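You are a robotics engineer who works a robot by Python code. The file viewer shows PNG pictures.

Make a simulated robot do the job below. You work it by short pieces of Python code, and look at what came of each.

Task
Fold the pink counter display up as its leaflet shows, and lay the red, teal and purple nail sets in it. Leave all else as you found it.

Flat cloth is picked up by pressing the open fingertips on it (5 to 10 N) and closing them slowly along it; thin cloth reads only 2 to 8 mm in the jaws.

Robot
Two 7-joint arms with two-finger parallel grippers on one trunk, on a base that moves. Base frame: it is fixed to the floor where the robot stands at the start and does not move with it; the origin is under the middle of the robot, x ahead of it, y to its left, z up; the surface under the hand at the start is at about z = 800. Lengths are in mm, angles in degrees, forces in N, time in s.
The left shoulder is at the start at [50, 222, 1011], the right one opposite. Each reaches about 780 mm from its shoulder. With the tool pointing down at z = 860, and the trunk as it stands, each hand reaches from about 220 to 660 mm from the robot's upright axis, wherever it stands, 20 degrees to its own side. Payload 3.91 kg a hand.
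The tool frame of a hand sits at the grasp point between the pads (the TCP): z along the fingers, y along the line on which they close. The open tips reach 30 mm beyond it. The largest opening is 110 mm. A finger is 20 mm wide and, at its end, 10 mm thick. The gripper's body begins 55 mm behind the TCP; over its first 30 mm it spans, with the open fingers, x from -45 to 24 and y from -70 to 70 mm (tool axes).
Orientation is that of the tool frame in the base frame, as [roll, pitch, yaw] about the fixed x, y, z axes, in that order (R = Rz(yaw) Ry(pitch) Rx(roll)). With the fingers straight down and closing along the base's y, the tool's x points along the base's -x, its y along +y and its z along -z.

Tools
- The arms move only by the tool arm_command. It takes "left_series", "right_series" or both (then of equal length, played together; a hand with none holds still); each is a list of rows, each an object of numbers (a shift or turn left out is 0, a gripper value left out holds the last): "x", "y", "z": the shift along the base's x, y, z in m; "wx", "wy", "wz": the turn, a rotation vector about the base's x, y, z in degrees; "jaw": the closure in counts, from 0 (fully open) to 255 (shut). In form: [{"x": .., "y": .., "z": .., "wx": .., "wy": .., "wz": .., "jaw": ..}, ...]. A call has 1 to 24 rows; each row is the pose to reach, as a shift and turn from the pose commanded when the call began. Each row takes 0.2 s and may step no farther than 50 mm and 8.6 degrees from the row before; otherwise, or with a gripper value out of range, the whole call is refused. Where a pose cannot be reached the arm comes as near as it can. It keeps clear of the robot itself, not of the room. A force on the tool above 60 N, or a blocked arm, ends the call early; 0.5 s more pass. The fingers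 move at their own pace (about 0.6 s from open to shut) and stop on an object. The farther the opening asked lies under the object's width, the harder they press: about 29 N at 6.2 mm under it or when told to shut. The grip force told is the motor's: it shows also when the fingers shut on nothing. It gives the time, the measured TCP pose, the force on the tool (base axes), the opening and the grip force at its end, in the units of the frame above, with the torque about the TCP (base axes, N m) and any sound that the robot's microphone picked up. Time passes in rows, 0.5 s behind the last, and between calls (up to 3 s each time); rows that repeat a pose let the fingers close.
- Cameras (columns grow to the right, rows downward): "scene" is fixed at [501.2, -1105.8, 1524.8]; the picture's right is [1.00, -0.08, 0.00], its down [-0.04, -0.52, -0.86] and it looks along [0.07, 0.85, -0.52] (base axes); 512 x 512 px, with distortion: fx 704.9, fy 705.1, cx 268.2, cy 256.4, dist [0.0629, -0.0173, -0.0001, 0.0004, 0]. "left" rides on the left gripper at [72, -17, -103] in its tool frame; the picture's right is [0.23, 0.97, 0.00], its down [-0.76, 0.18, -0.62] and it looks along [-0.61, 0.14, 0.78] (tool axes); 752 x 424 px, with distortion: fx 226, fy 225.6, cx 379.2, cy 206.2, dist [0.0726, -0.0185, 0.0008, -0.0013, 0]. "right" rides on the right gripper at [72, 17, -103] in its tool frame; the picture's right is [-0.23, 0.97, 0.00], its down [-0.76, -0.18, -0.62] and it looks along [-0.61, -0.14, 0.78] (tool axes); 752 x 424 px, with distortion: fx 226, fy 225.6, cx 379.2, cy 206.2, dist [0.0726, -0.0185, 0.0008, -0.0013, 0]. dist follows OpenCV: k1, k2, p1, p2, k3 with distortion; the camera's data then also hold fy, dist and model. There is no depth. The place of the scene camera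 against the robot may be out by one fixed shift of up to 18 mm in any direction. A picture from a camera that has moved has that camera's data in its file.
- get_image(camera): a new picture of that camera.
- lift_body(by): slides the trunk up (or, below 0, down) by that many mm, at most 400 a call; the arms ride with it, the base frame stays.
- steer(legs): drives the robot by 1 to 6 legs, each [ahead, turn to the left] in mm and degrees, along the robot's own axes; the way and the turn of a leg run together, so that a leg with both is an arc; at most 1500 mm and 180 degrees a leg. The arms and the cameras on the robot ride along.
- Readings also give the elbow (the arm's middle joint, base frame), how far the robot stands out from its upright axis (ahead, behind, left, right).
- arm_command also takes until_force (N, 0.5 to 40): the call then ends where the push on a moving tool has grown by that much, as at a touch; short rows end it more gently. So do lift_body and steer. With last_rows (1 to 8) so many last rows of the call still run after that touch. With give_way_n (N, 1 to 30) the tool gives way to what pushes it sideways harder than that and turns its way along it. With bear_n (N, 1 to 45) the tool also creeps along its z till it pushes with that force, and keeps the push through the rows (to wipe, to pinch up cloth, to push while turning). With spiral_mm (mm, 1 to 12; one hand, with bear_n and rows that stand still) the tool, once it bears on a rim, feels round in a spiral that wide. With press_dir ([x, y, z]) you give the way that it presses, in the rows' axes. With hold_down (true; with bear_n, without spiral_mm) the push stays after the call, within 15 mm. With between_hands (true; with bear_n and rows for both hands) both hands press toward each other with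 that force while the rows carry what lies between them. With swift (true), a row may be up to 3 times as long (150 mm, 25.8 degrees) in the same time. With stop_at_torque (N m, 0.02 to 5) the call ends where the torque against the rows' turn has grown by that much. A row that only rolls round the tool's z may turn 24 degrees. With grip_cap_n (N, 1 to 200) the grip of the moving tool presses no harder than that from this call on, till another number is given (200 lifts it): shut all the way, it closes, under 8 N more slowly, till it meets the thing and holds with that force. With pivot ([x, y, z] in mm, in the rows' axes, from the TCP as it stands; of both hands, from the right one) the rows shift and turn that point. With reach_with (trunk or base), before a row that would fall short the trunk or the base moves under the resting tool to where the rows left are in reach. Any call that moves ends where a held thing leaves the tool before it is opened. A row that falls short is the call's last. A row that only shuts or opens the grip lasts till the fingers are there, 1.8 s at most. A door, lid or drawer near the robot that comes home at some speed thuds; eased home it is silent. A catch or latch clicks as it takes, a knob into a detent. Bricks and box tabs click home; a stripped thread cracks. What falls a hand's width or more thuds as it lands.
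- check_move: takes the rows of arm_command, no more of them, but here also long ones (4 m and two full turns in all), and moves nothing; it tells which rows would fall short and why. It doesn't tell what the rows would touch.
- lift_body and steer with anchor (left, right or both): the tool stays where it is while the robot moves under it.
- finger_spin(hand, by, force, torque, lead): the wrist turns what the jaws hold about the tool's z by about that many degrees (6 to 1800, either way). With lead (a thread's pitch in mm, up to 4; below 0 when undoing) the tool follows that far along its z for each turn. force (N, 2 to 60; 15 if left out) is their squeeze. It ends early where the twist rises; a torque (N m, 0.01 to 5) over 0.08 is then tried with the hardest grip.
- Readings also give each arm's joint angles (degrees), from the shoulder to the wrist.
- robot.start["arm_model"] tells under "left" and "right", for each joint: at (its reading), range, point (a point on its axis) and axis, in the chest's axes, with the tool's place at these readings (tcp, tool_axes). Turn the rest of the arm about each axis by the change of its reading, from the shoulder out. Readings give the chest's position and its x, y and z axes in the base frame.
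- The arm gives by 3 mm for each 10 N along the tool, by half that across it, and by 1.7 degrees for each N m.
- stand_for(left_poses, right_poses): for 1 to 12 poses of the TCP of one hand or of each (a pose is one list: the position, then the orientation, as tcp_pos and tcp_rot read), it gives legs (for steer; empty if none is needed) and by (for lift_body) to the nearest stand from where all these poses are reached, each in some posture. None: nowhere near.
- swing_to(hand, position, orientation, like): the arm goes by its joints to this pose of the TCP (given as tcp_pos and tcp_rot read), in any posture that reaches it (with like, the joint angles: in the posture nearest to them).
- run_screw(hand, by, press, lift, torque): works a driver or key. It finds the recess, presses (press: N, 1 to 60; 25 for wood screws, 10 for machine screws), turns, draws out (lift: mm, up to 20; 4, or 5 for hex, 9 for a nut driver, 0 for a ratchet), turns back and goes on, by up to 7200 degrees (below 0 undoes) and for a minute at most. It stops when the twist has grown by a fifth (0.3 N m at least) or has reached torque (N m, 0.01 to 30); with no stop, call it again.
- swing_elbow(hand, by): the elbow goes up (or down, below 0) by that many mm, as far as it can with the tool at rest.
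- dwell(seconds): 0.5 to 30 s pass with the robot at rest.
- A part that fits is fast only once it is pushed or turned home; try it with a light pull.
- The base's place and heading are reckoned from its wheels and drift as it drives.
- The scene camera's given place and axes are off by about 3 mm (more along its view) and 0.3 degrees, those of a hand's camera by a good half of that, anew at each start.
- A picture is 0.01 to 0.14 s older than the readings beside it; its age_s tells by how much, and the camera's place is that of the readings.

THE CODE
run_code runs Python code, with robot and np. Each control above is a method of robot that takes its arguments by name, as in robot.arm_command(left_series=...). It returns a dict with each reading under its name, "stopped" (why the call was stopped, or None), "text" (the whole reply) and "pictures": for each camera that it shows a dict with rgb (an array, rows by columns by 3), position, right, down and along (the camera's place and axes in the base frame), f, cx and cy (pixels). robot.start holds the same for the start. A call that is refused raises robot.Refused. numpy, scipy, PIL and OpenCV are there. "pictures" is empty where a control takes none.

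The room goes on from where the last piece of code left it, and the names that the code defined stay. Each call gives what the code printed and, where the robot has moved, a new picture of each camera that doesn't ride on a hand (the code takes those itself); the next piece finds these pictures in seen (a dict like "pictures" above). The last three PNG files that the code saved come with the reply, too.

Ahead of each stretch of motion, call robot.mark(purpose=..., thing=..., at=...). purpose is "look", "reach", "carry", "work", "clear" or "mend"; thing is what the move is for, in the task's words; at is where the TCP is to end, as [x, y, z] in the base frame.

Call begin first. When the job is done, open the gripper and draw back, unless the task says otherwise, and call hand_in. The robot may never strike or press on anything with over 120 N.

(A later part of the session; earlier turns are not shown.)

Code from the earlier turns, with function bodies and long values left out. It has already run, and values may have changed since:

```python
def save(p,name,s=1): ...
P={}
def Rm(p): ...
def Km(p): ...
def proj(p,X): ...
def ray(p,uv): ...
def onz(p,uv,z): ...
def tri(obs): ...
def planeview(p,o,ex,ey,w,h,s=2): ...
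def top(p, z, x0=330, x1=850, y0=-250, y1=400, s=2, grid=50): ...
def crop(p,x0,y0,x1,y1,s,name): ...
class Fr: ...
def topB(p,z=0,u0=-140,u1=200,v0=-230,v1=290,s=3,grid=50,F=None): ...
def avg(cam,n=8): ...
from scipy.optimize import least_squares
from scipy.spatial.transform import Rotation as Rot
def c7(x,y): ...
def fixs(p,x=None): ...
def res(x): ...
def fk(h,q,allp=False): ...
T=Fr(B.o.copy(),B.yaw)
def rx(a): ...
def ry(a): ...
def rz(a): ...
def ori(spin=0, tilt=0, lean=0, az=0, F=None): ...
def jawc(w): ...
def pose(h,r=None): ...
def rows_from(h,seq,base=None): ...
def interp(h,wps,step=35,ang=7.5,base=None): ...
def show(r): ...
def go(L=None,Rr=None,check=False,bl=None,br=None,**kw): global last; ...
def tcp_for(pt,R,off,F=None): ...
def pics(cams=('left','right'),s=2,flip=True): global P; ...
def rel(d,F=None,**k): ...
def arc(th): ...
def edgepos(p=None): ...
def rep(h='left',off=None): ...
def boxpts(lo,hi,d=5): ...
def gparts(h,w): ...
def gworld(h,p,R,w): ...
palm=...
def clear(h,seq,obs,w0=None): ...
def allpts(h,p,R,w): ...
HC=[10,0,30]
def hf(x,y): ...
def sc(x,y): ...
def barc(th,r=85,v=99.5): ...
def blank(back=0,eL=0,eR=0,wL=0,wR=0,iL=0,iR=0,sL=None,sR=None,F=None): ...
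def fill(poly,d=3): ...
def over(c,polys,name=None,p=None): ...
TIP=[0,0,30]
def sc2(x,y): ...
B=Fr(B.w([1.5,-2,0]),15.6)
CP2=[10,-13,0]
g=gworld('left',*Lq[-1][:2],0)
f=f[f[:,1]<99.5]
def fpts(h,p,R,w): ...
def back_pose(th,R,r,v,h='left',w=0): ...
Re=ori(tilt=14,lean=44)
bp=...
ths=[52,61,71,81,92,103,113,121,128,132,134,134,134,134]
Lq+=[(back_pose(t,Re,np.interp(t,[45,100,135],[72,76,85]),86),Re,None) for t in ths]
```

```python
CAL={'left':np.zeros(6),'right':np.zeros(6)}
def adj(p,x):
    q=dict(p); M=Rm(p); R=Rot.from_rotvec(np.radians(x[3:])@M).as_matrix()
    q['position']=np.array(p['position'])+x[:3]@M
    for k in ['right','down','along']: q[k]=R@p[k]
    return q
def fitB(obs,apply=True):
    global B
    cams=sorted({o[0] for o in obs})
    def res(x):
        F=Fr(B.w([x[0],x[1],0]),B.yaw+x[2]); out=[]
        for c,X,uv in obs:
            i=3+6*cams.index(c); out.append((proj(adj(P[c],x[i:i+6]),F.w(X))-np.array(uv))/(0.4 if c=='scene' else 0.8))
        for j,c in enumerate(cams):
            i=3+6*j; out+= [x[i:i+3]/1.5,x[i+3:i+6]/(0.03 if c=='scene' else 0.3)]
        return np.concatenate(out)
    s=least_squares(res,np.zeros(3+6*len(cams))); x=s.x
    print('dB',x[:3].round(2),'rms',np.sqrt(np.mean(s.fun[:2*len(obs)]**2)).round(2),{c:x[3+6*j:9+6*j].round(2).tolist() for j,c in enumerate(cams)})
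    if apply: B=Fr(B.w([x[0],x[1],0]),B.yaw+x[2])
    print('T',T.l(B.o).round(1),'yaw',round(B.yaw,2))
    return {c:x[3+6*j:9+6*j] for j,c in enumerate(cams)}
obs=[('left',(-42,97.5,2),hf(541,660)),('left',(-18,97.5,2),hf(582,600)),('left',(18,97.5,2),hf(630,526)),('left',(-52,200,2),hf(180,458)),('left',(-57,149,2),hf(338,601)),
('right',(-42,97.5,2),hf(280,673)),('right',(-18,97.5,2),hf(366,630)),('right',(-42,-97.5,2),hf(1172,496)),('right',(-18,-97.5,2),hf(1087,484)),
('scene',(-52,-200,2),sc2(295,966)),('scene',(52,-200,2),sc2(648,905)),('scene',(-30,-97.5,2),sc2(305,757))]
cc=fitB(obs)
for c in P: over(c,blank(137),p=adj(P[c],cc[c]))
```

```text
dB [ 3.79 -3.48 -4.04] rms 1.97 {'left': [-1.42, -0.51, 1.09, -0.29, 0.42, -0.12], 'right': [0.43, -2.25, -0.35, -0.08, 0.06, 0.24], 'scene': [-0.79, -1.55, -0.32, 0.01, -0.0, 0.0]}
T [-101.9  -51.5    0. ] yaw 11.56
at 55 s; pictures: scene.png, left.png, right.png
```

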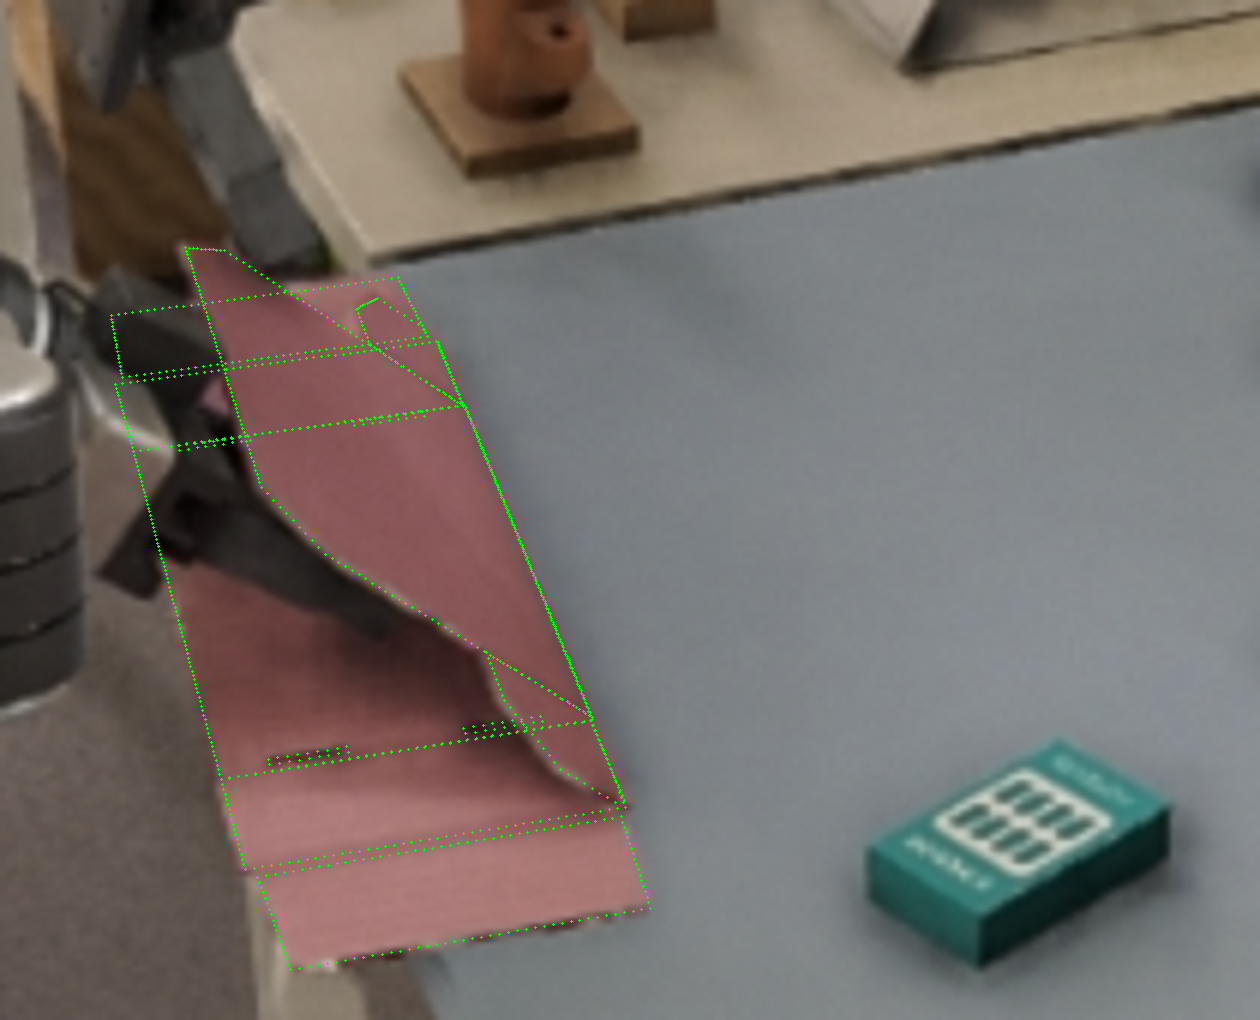

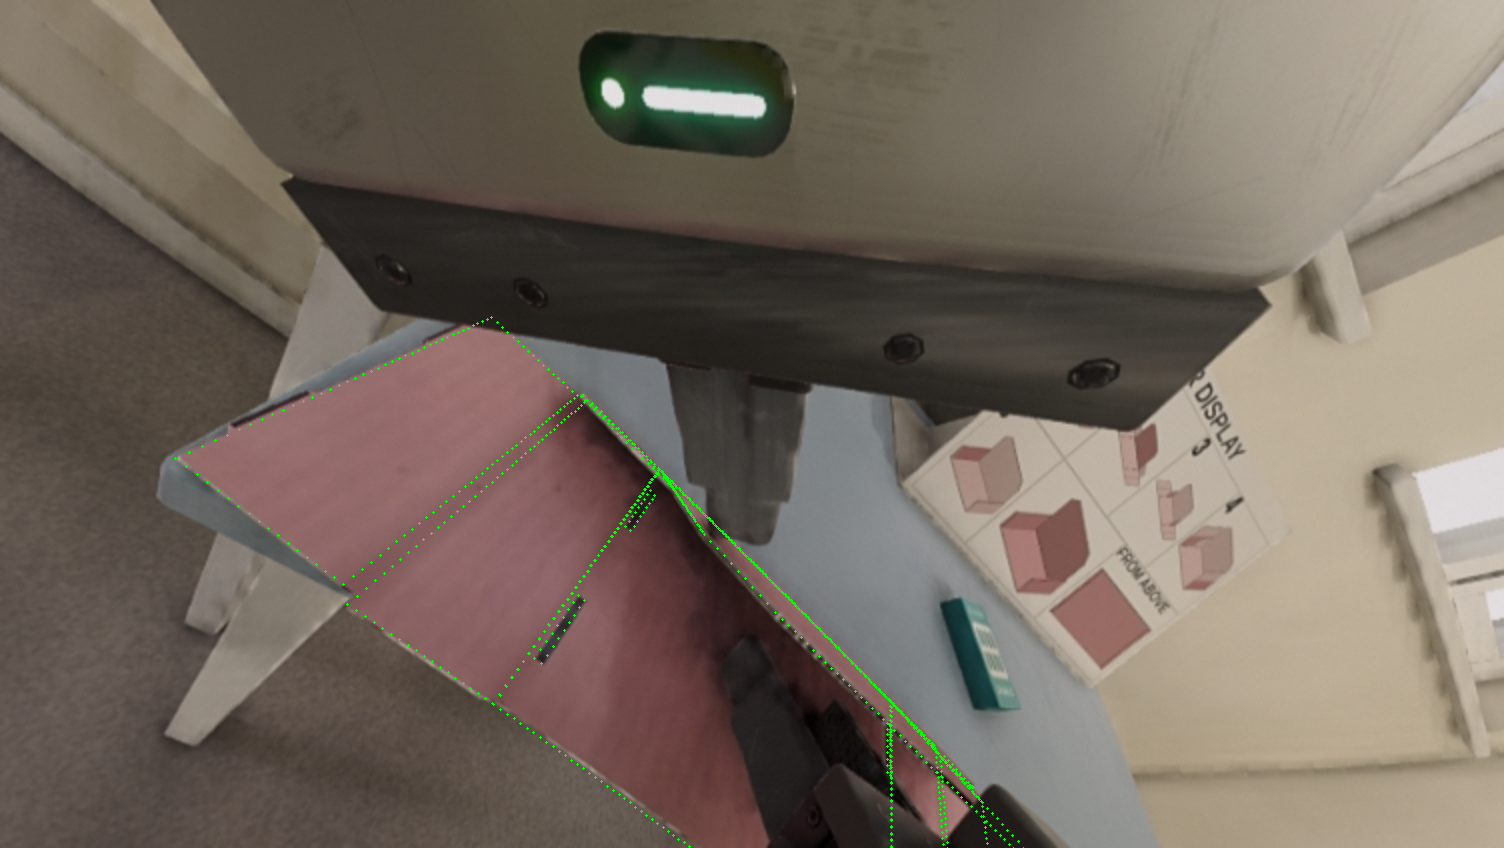

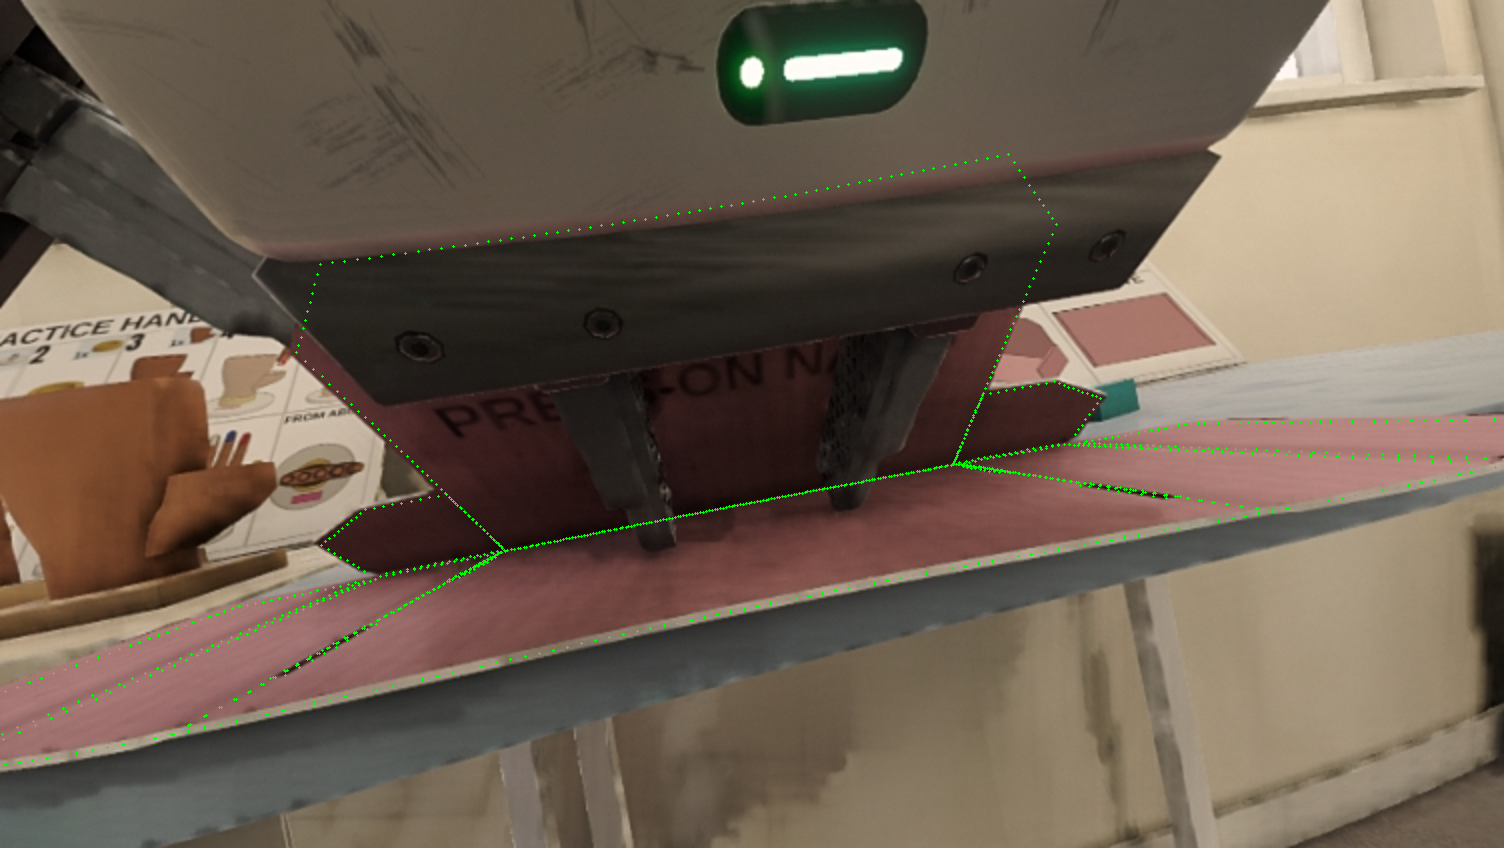

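```python
CAL={'left':np.array([-1.0,-0.4,0.8,-0.25,0.35,-0.1]),'right':np.array([0.4,-2.2,-0.3,-0.08,0.06,0.2]),'scene':np.array([-0.5,-1,-0.2,0,0,0])}
def look(polys=None,cams=('scene','left','right')):
    for c in cams:
        p=robot.get_image(camera=c)['pictures'][c]
        if c=='scene': p=fixs(p)
        P[c]=adj(p,CAL[c]); over(c,polys or {})
rep('left',TIP)
Lq=[(back_pose(t,Re,np.interp(t,[45,100,135],[72,76,85]),85),Re,None) for t in [132,124,115,106,98,91,86,84]]
robot.mark(purpose='work',thing='back panel of the pink counter display',at=Lq[-1][0].tolist())
go(Lq); rep('left',TIP)
look(blank(84))
```

```text
tip [ 1.7 89.3 69.7] tq [-0.   -0.05  0.03] z [ 0.284 -0.655 -0.7  ]
t 57.4 stopped: None
  left B [ 80.2 106.3  88.7] F [ 0.8  0.4 -0.8] w 0.2 g 21.2 q [62, 59, -53, 113, 87, -61, 69] el [-131.  460.  144.]
  right B [-16.4  -5.1  28. ] F [ 0.   0.7 15.9] w 50.0 g 0.1 q [93, 14, -106, 124, -147, 83, -77] el [-143. -299.  219.]
  > left joints allow a turn about the tool's z of: [240.0, -100.0]
   tip [88.9 86.7 67.7] tq [-0.    0.04  0.05] z [ 0.289 -0.653 -0.7  ]
at 57 s; pictures: scene, scene.png, left.png, right.png
```

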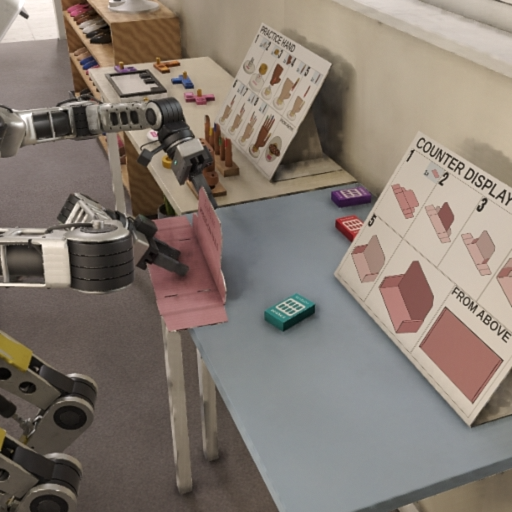

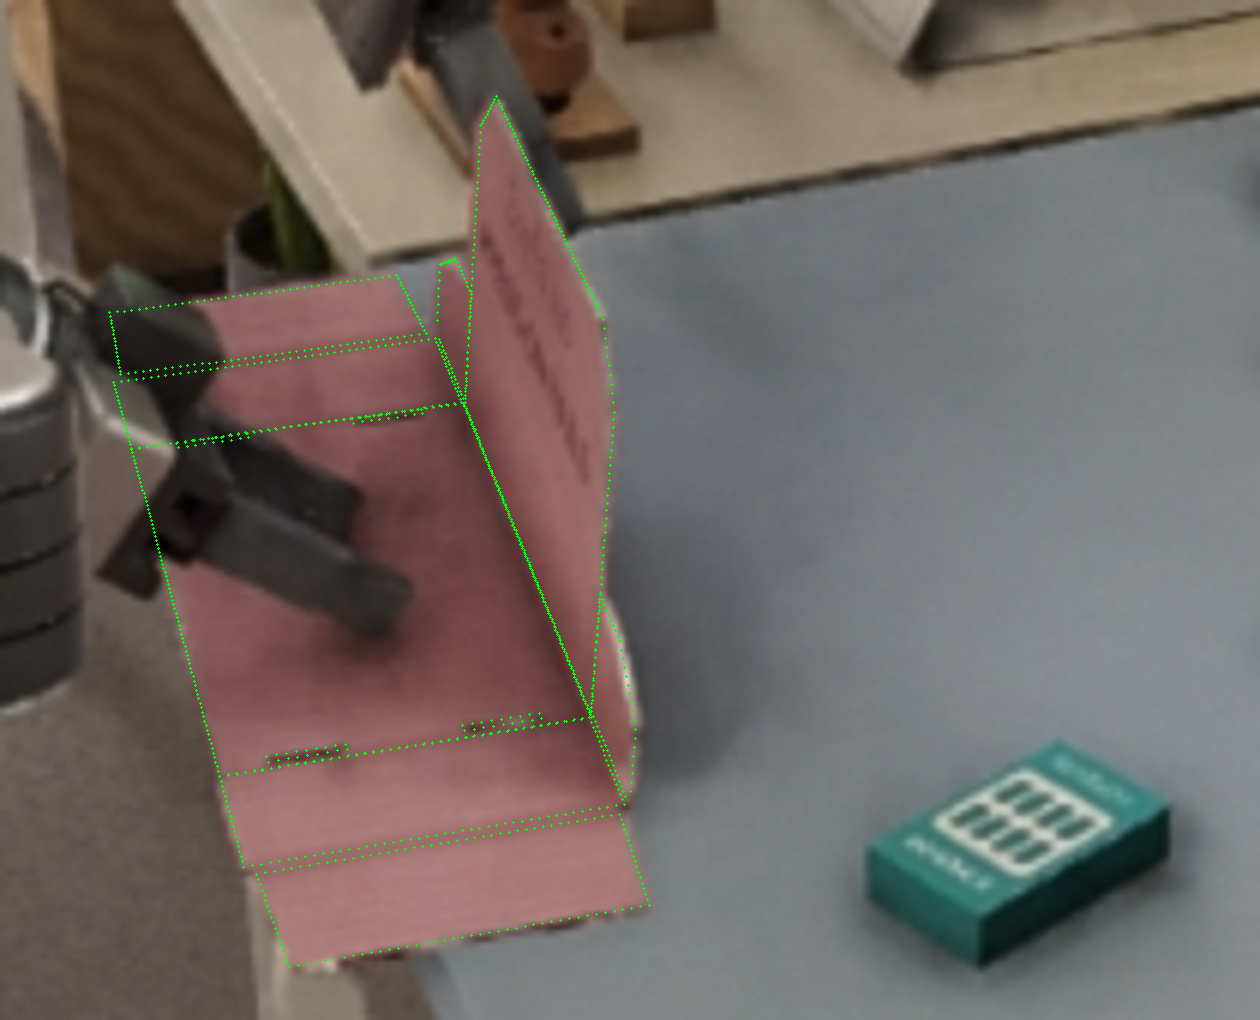

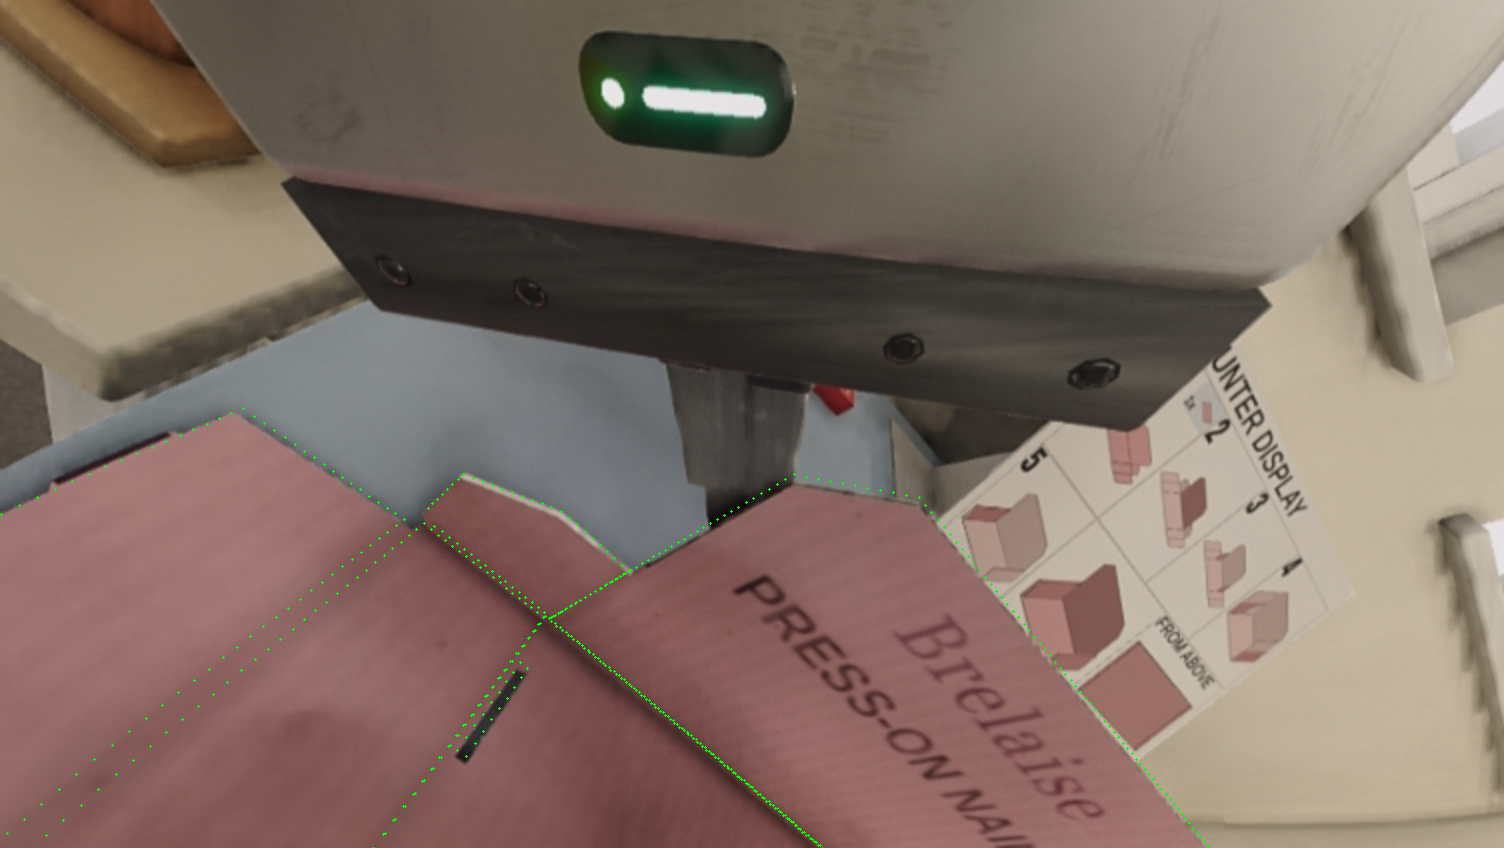

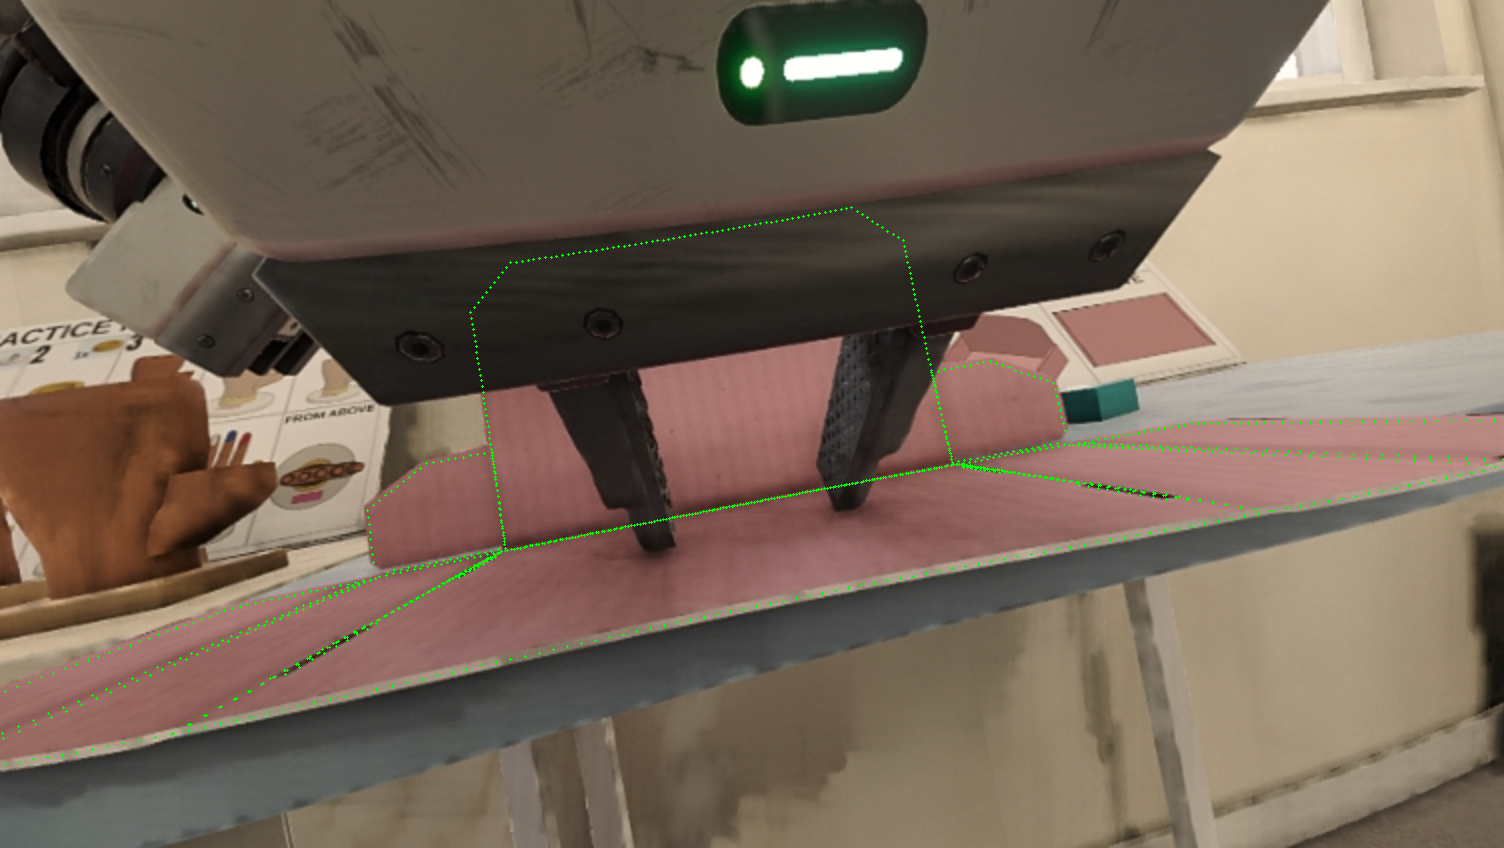

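```python
Lq=[(back_pose(t,Re,np.interp(t,[45,100,135],[72,76,85]),np.interp(t,[55,84],[92,86])),Re,None) for t in [80,74,68,63,60]]
clear('left',Lq,{'palm':palm})
robot.mark(purpose='work',thing='back panel of the pink counter display',at=Lq[-1][0].tolist())
go(Lq); rep('left',TIP)
look(blank(60))
```

```text
{'f+/table': (30.6, 4), 'f-/table': (38.8, 4), 'body/palm': (39.3, 4)}
t 58.8 stopped: None
  left B [109.9 109.9  62.3] F [ 0.1 -0.4  0.7] w 0.2 g 22.0 q [60, 56, -54, 106, 87, -59, 62] el [-125.  451.  130.]
  right B [-16.4  -5.1  28. ] F [ 0.1 -0.  16.2] w 50.0 g 0.1 q [93, 14, -106, 124, -147, 83, -77] el [-143. -299.  219.]
  > left joints allow a turn about the tool's z of: [230.0, -110.0]
   tip [118.5  90.1  41.5] tq [ 0.02 -0.02  0.  ] z [ 0.289 -0.66  -0.693]
at 59 s; pictures: scene, scene.png, left.png, right.png
```

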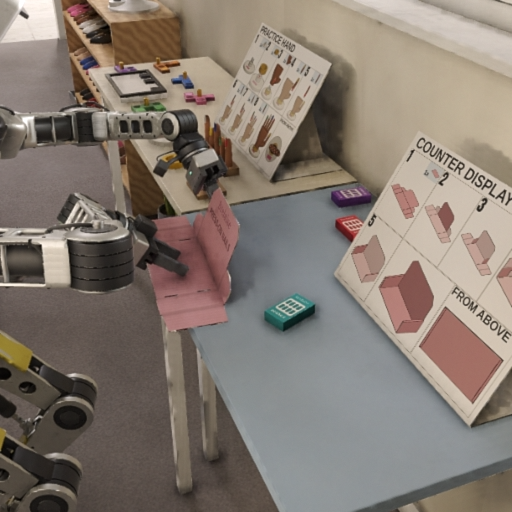

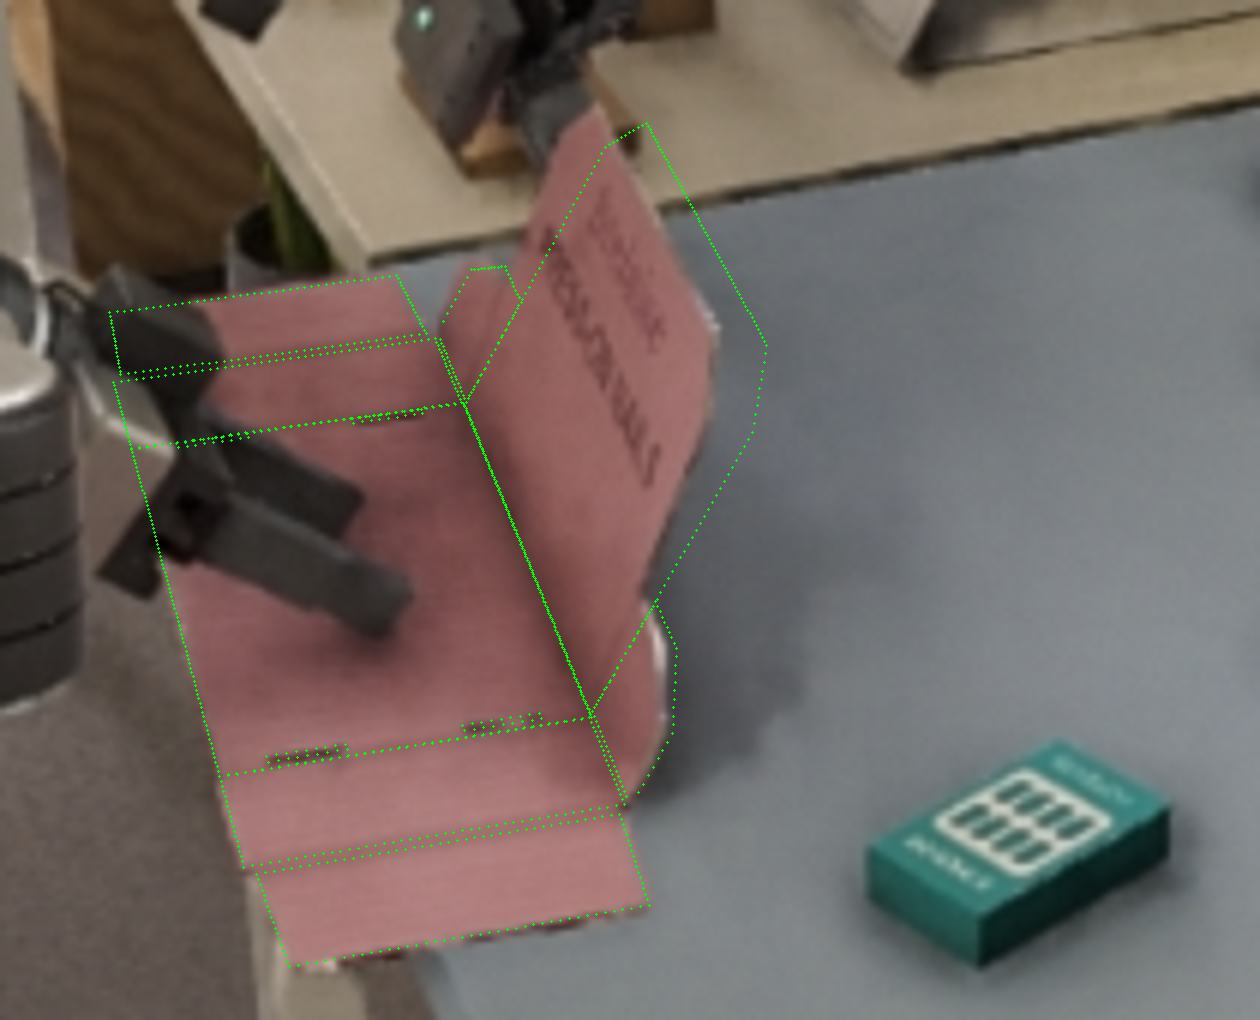

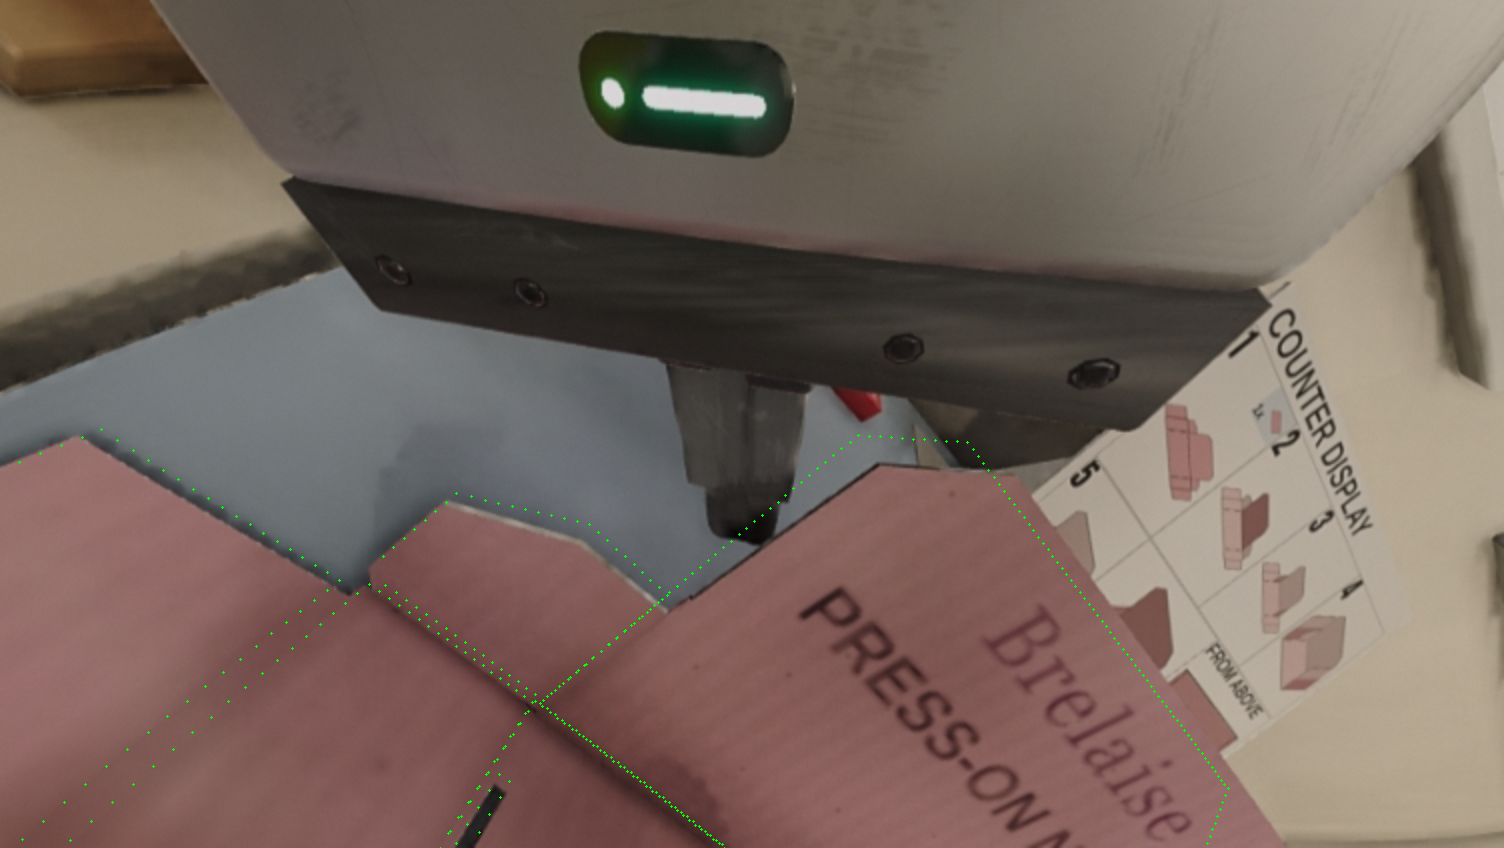

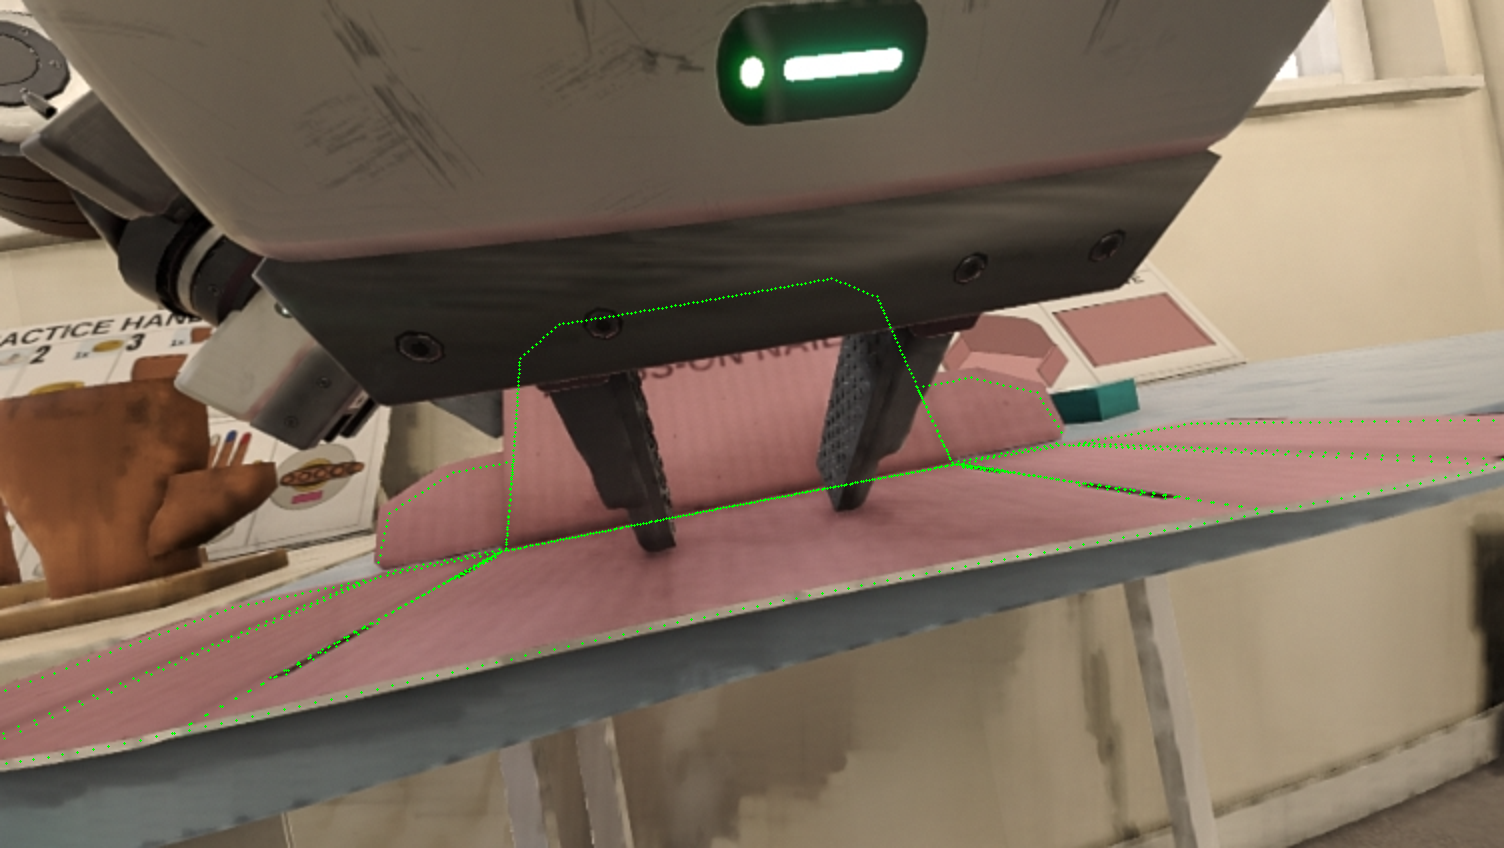

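```python
Re=ori(tilt=14,lean=44)
CP3=[10,9,29]
p,R=pose('left')
ths=[68,77,88,100,112,123,131,135]
Lq=[(back_pose(t,Re,np.interp(t,[45,100,135],[72,74,74]),np.interp(t,[68,100],[88,82])),Re,None) for t in ths]
c=B.l(Lq[-1][0]+Re@CP3); rr=np.hypot(c[0]-57,c[2]-1); a0=np.degrees(np.arctan2(c[2]-1,c[0]-57)); print(c,rr,a0)
def flatpose(t): return (tcp_for(barc(t+a0-135,rr,c[1]),Re,CP3),Re,None)
ths2=[136,139,144,151,159,166,171,173,173,173]
Lq2=[flatpose(t) for t in ths2]
p,R=pose('right'); rep('right',HC)
br=(p+[0,0,-4],B.R@ry(0.6)@B.R.T@R); Rh=br[1]
Rq=[(p+B.R@np.array(d,float),Rh,None) for d in [(0,0,1.5),(-9,0,5),(-32,0,8),(-62,0,12),(-83,0,16),(-88,0,17)]]
for t,q in zip(ths2,Rq+[Rq[-1]]*2):
    print(t,end=' '); clear('right',[q],{'back':fill(blank(t)['back'])})
clear('left',Lq+Lq2,{'palm':palm,'R':allpts('right',*pose('right'),50)})
go(Lq+Lq2,[(br[0],Rh,None)]*len(Lq)+Rq,check=True,br=br)
```

```text
[ 5.97241402 87.46755155 55.25425248] 74.48045678637986 133.24455457924086
   tip [ 0.5 -3.5  1.3] tq [-0.08 -0.28  0.  ] z [ 0.774  0.074 -0.629]
136 {'f+/back': (20.2, 0), 'f+/table': (2.7, 0), 'f-/back': (16.2, 0), 'f-/table': (2.6, 0), 'body/back': (7.3, 0)}
139 {'f+/back': (21.0, 0), 'f+/table': (6.2, 0), 'f-/back': (17.4, 0), 'f-/table': (6.1, 0), 'body/back': (9.6, 0)}
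144 {'f+/back': (24.0, 0), 'f+/table': (9.2, 0), 'f-/back': (20.1, 0), 'f-/table': (9.1, 0), 'body/back': (29.2, 0)}
151 {'f+/back': (24.8, 0), 'f-/back': (20.9, 0)}
159 {'f+/back': (18.2, 0), 'f-/back': (14.7, 0)}
166 {'f+/back': (12.7, 0), 'f-/back': (7.1, 0)}
171 {'f+/back': (16.2, 0), 'f-/back': (11.7, 0)}
173 {'f+/back': (18.5, 0), 'f-/back': (14.0, 0)}
{'f+/R': (43.2, 12), 'f+/table': (10.2, 17), 'f-/R': (35.0, 13), 'f-/table': (18.3, 15), 'body/table': (35.2, 17)}
every row is in reach
at 59 s; pictures: scene
```

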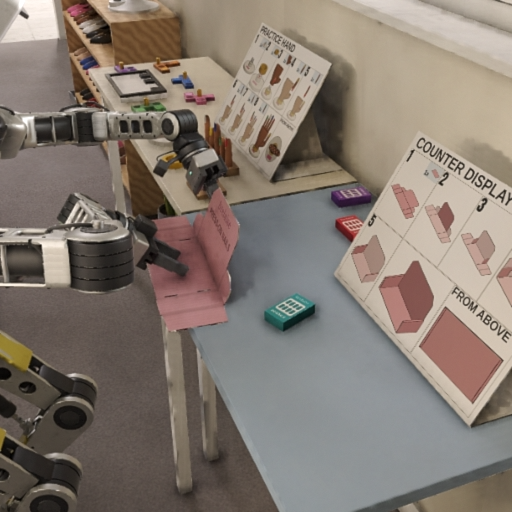

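```python
robot.mark(purpose='work',thing='back panel of the pink counter display',at=Lq2[-1][0].tolist())
go(Lq); rep('left',CP3)
go(Lq2,Rq,bl=Lq[-1][:2],br=br); rep('left',CP3); rep('right',HC)
look(blank(173))
```

```text
t 60.7 stopped: None
  left B [ 10.1 102.7  82.8] F [ 1.5  0.4 -0.1] w 0.2 g 20.9 q [57, 66, -52, 128, 86, -58, 73] el [-158.  484.  148.]
  right B [-16.2  -5.1  28. ] F [-0.3 -0.4 16.4] w 50.0 g 0.0 q [93, 14, -106, 124, -148, 83, -77] el [-143. -299.  219.]
  > left joints allow a turn about the tool's z of: [240.0, -100.0]
   tip [ 7.5 88.  54.5] tq [-0.02 -0.01  0.  ] z [ 0.242 -0.674 -0.698]
t 63.2 stopped: None
  left B [-13.2 101.   44.4] F [-1.8 -0.5 10.9] w 0.2 g 21.1 q [52, 69, -56, 132, 80, -50, 75] el [-176.  493.  146.]
  right B [-107.1   -6.4   42.3] F [0.4 0.  0.1] w 50.0 g 0.0 q [96, 9, -105, 139, -142, 97, -64] el [-137. -277.  236.]
  > left_mean force: [-1.09, -0.28, 14.76]
  > right_mean force: [-0.05, -0.02, -0.04]
  > left joints allow a turn about the tool's z of: [250.0, -100.0]
  > right joints allow a turn about the tool's z of: [270.0, -150.0]
   tip [-15.8  85.9  16.3] tq [-0.18  0.04 -0.03] z [ 0.244 -0.683 -0.688]
   tip [-90.9  -4.7  15.2] tq [0.   0.   0.01] z [ 0.758  0.076 -0.648]
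at 64 s; pictures: scene, scene.png, left.png, right.png
```

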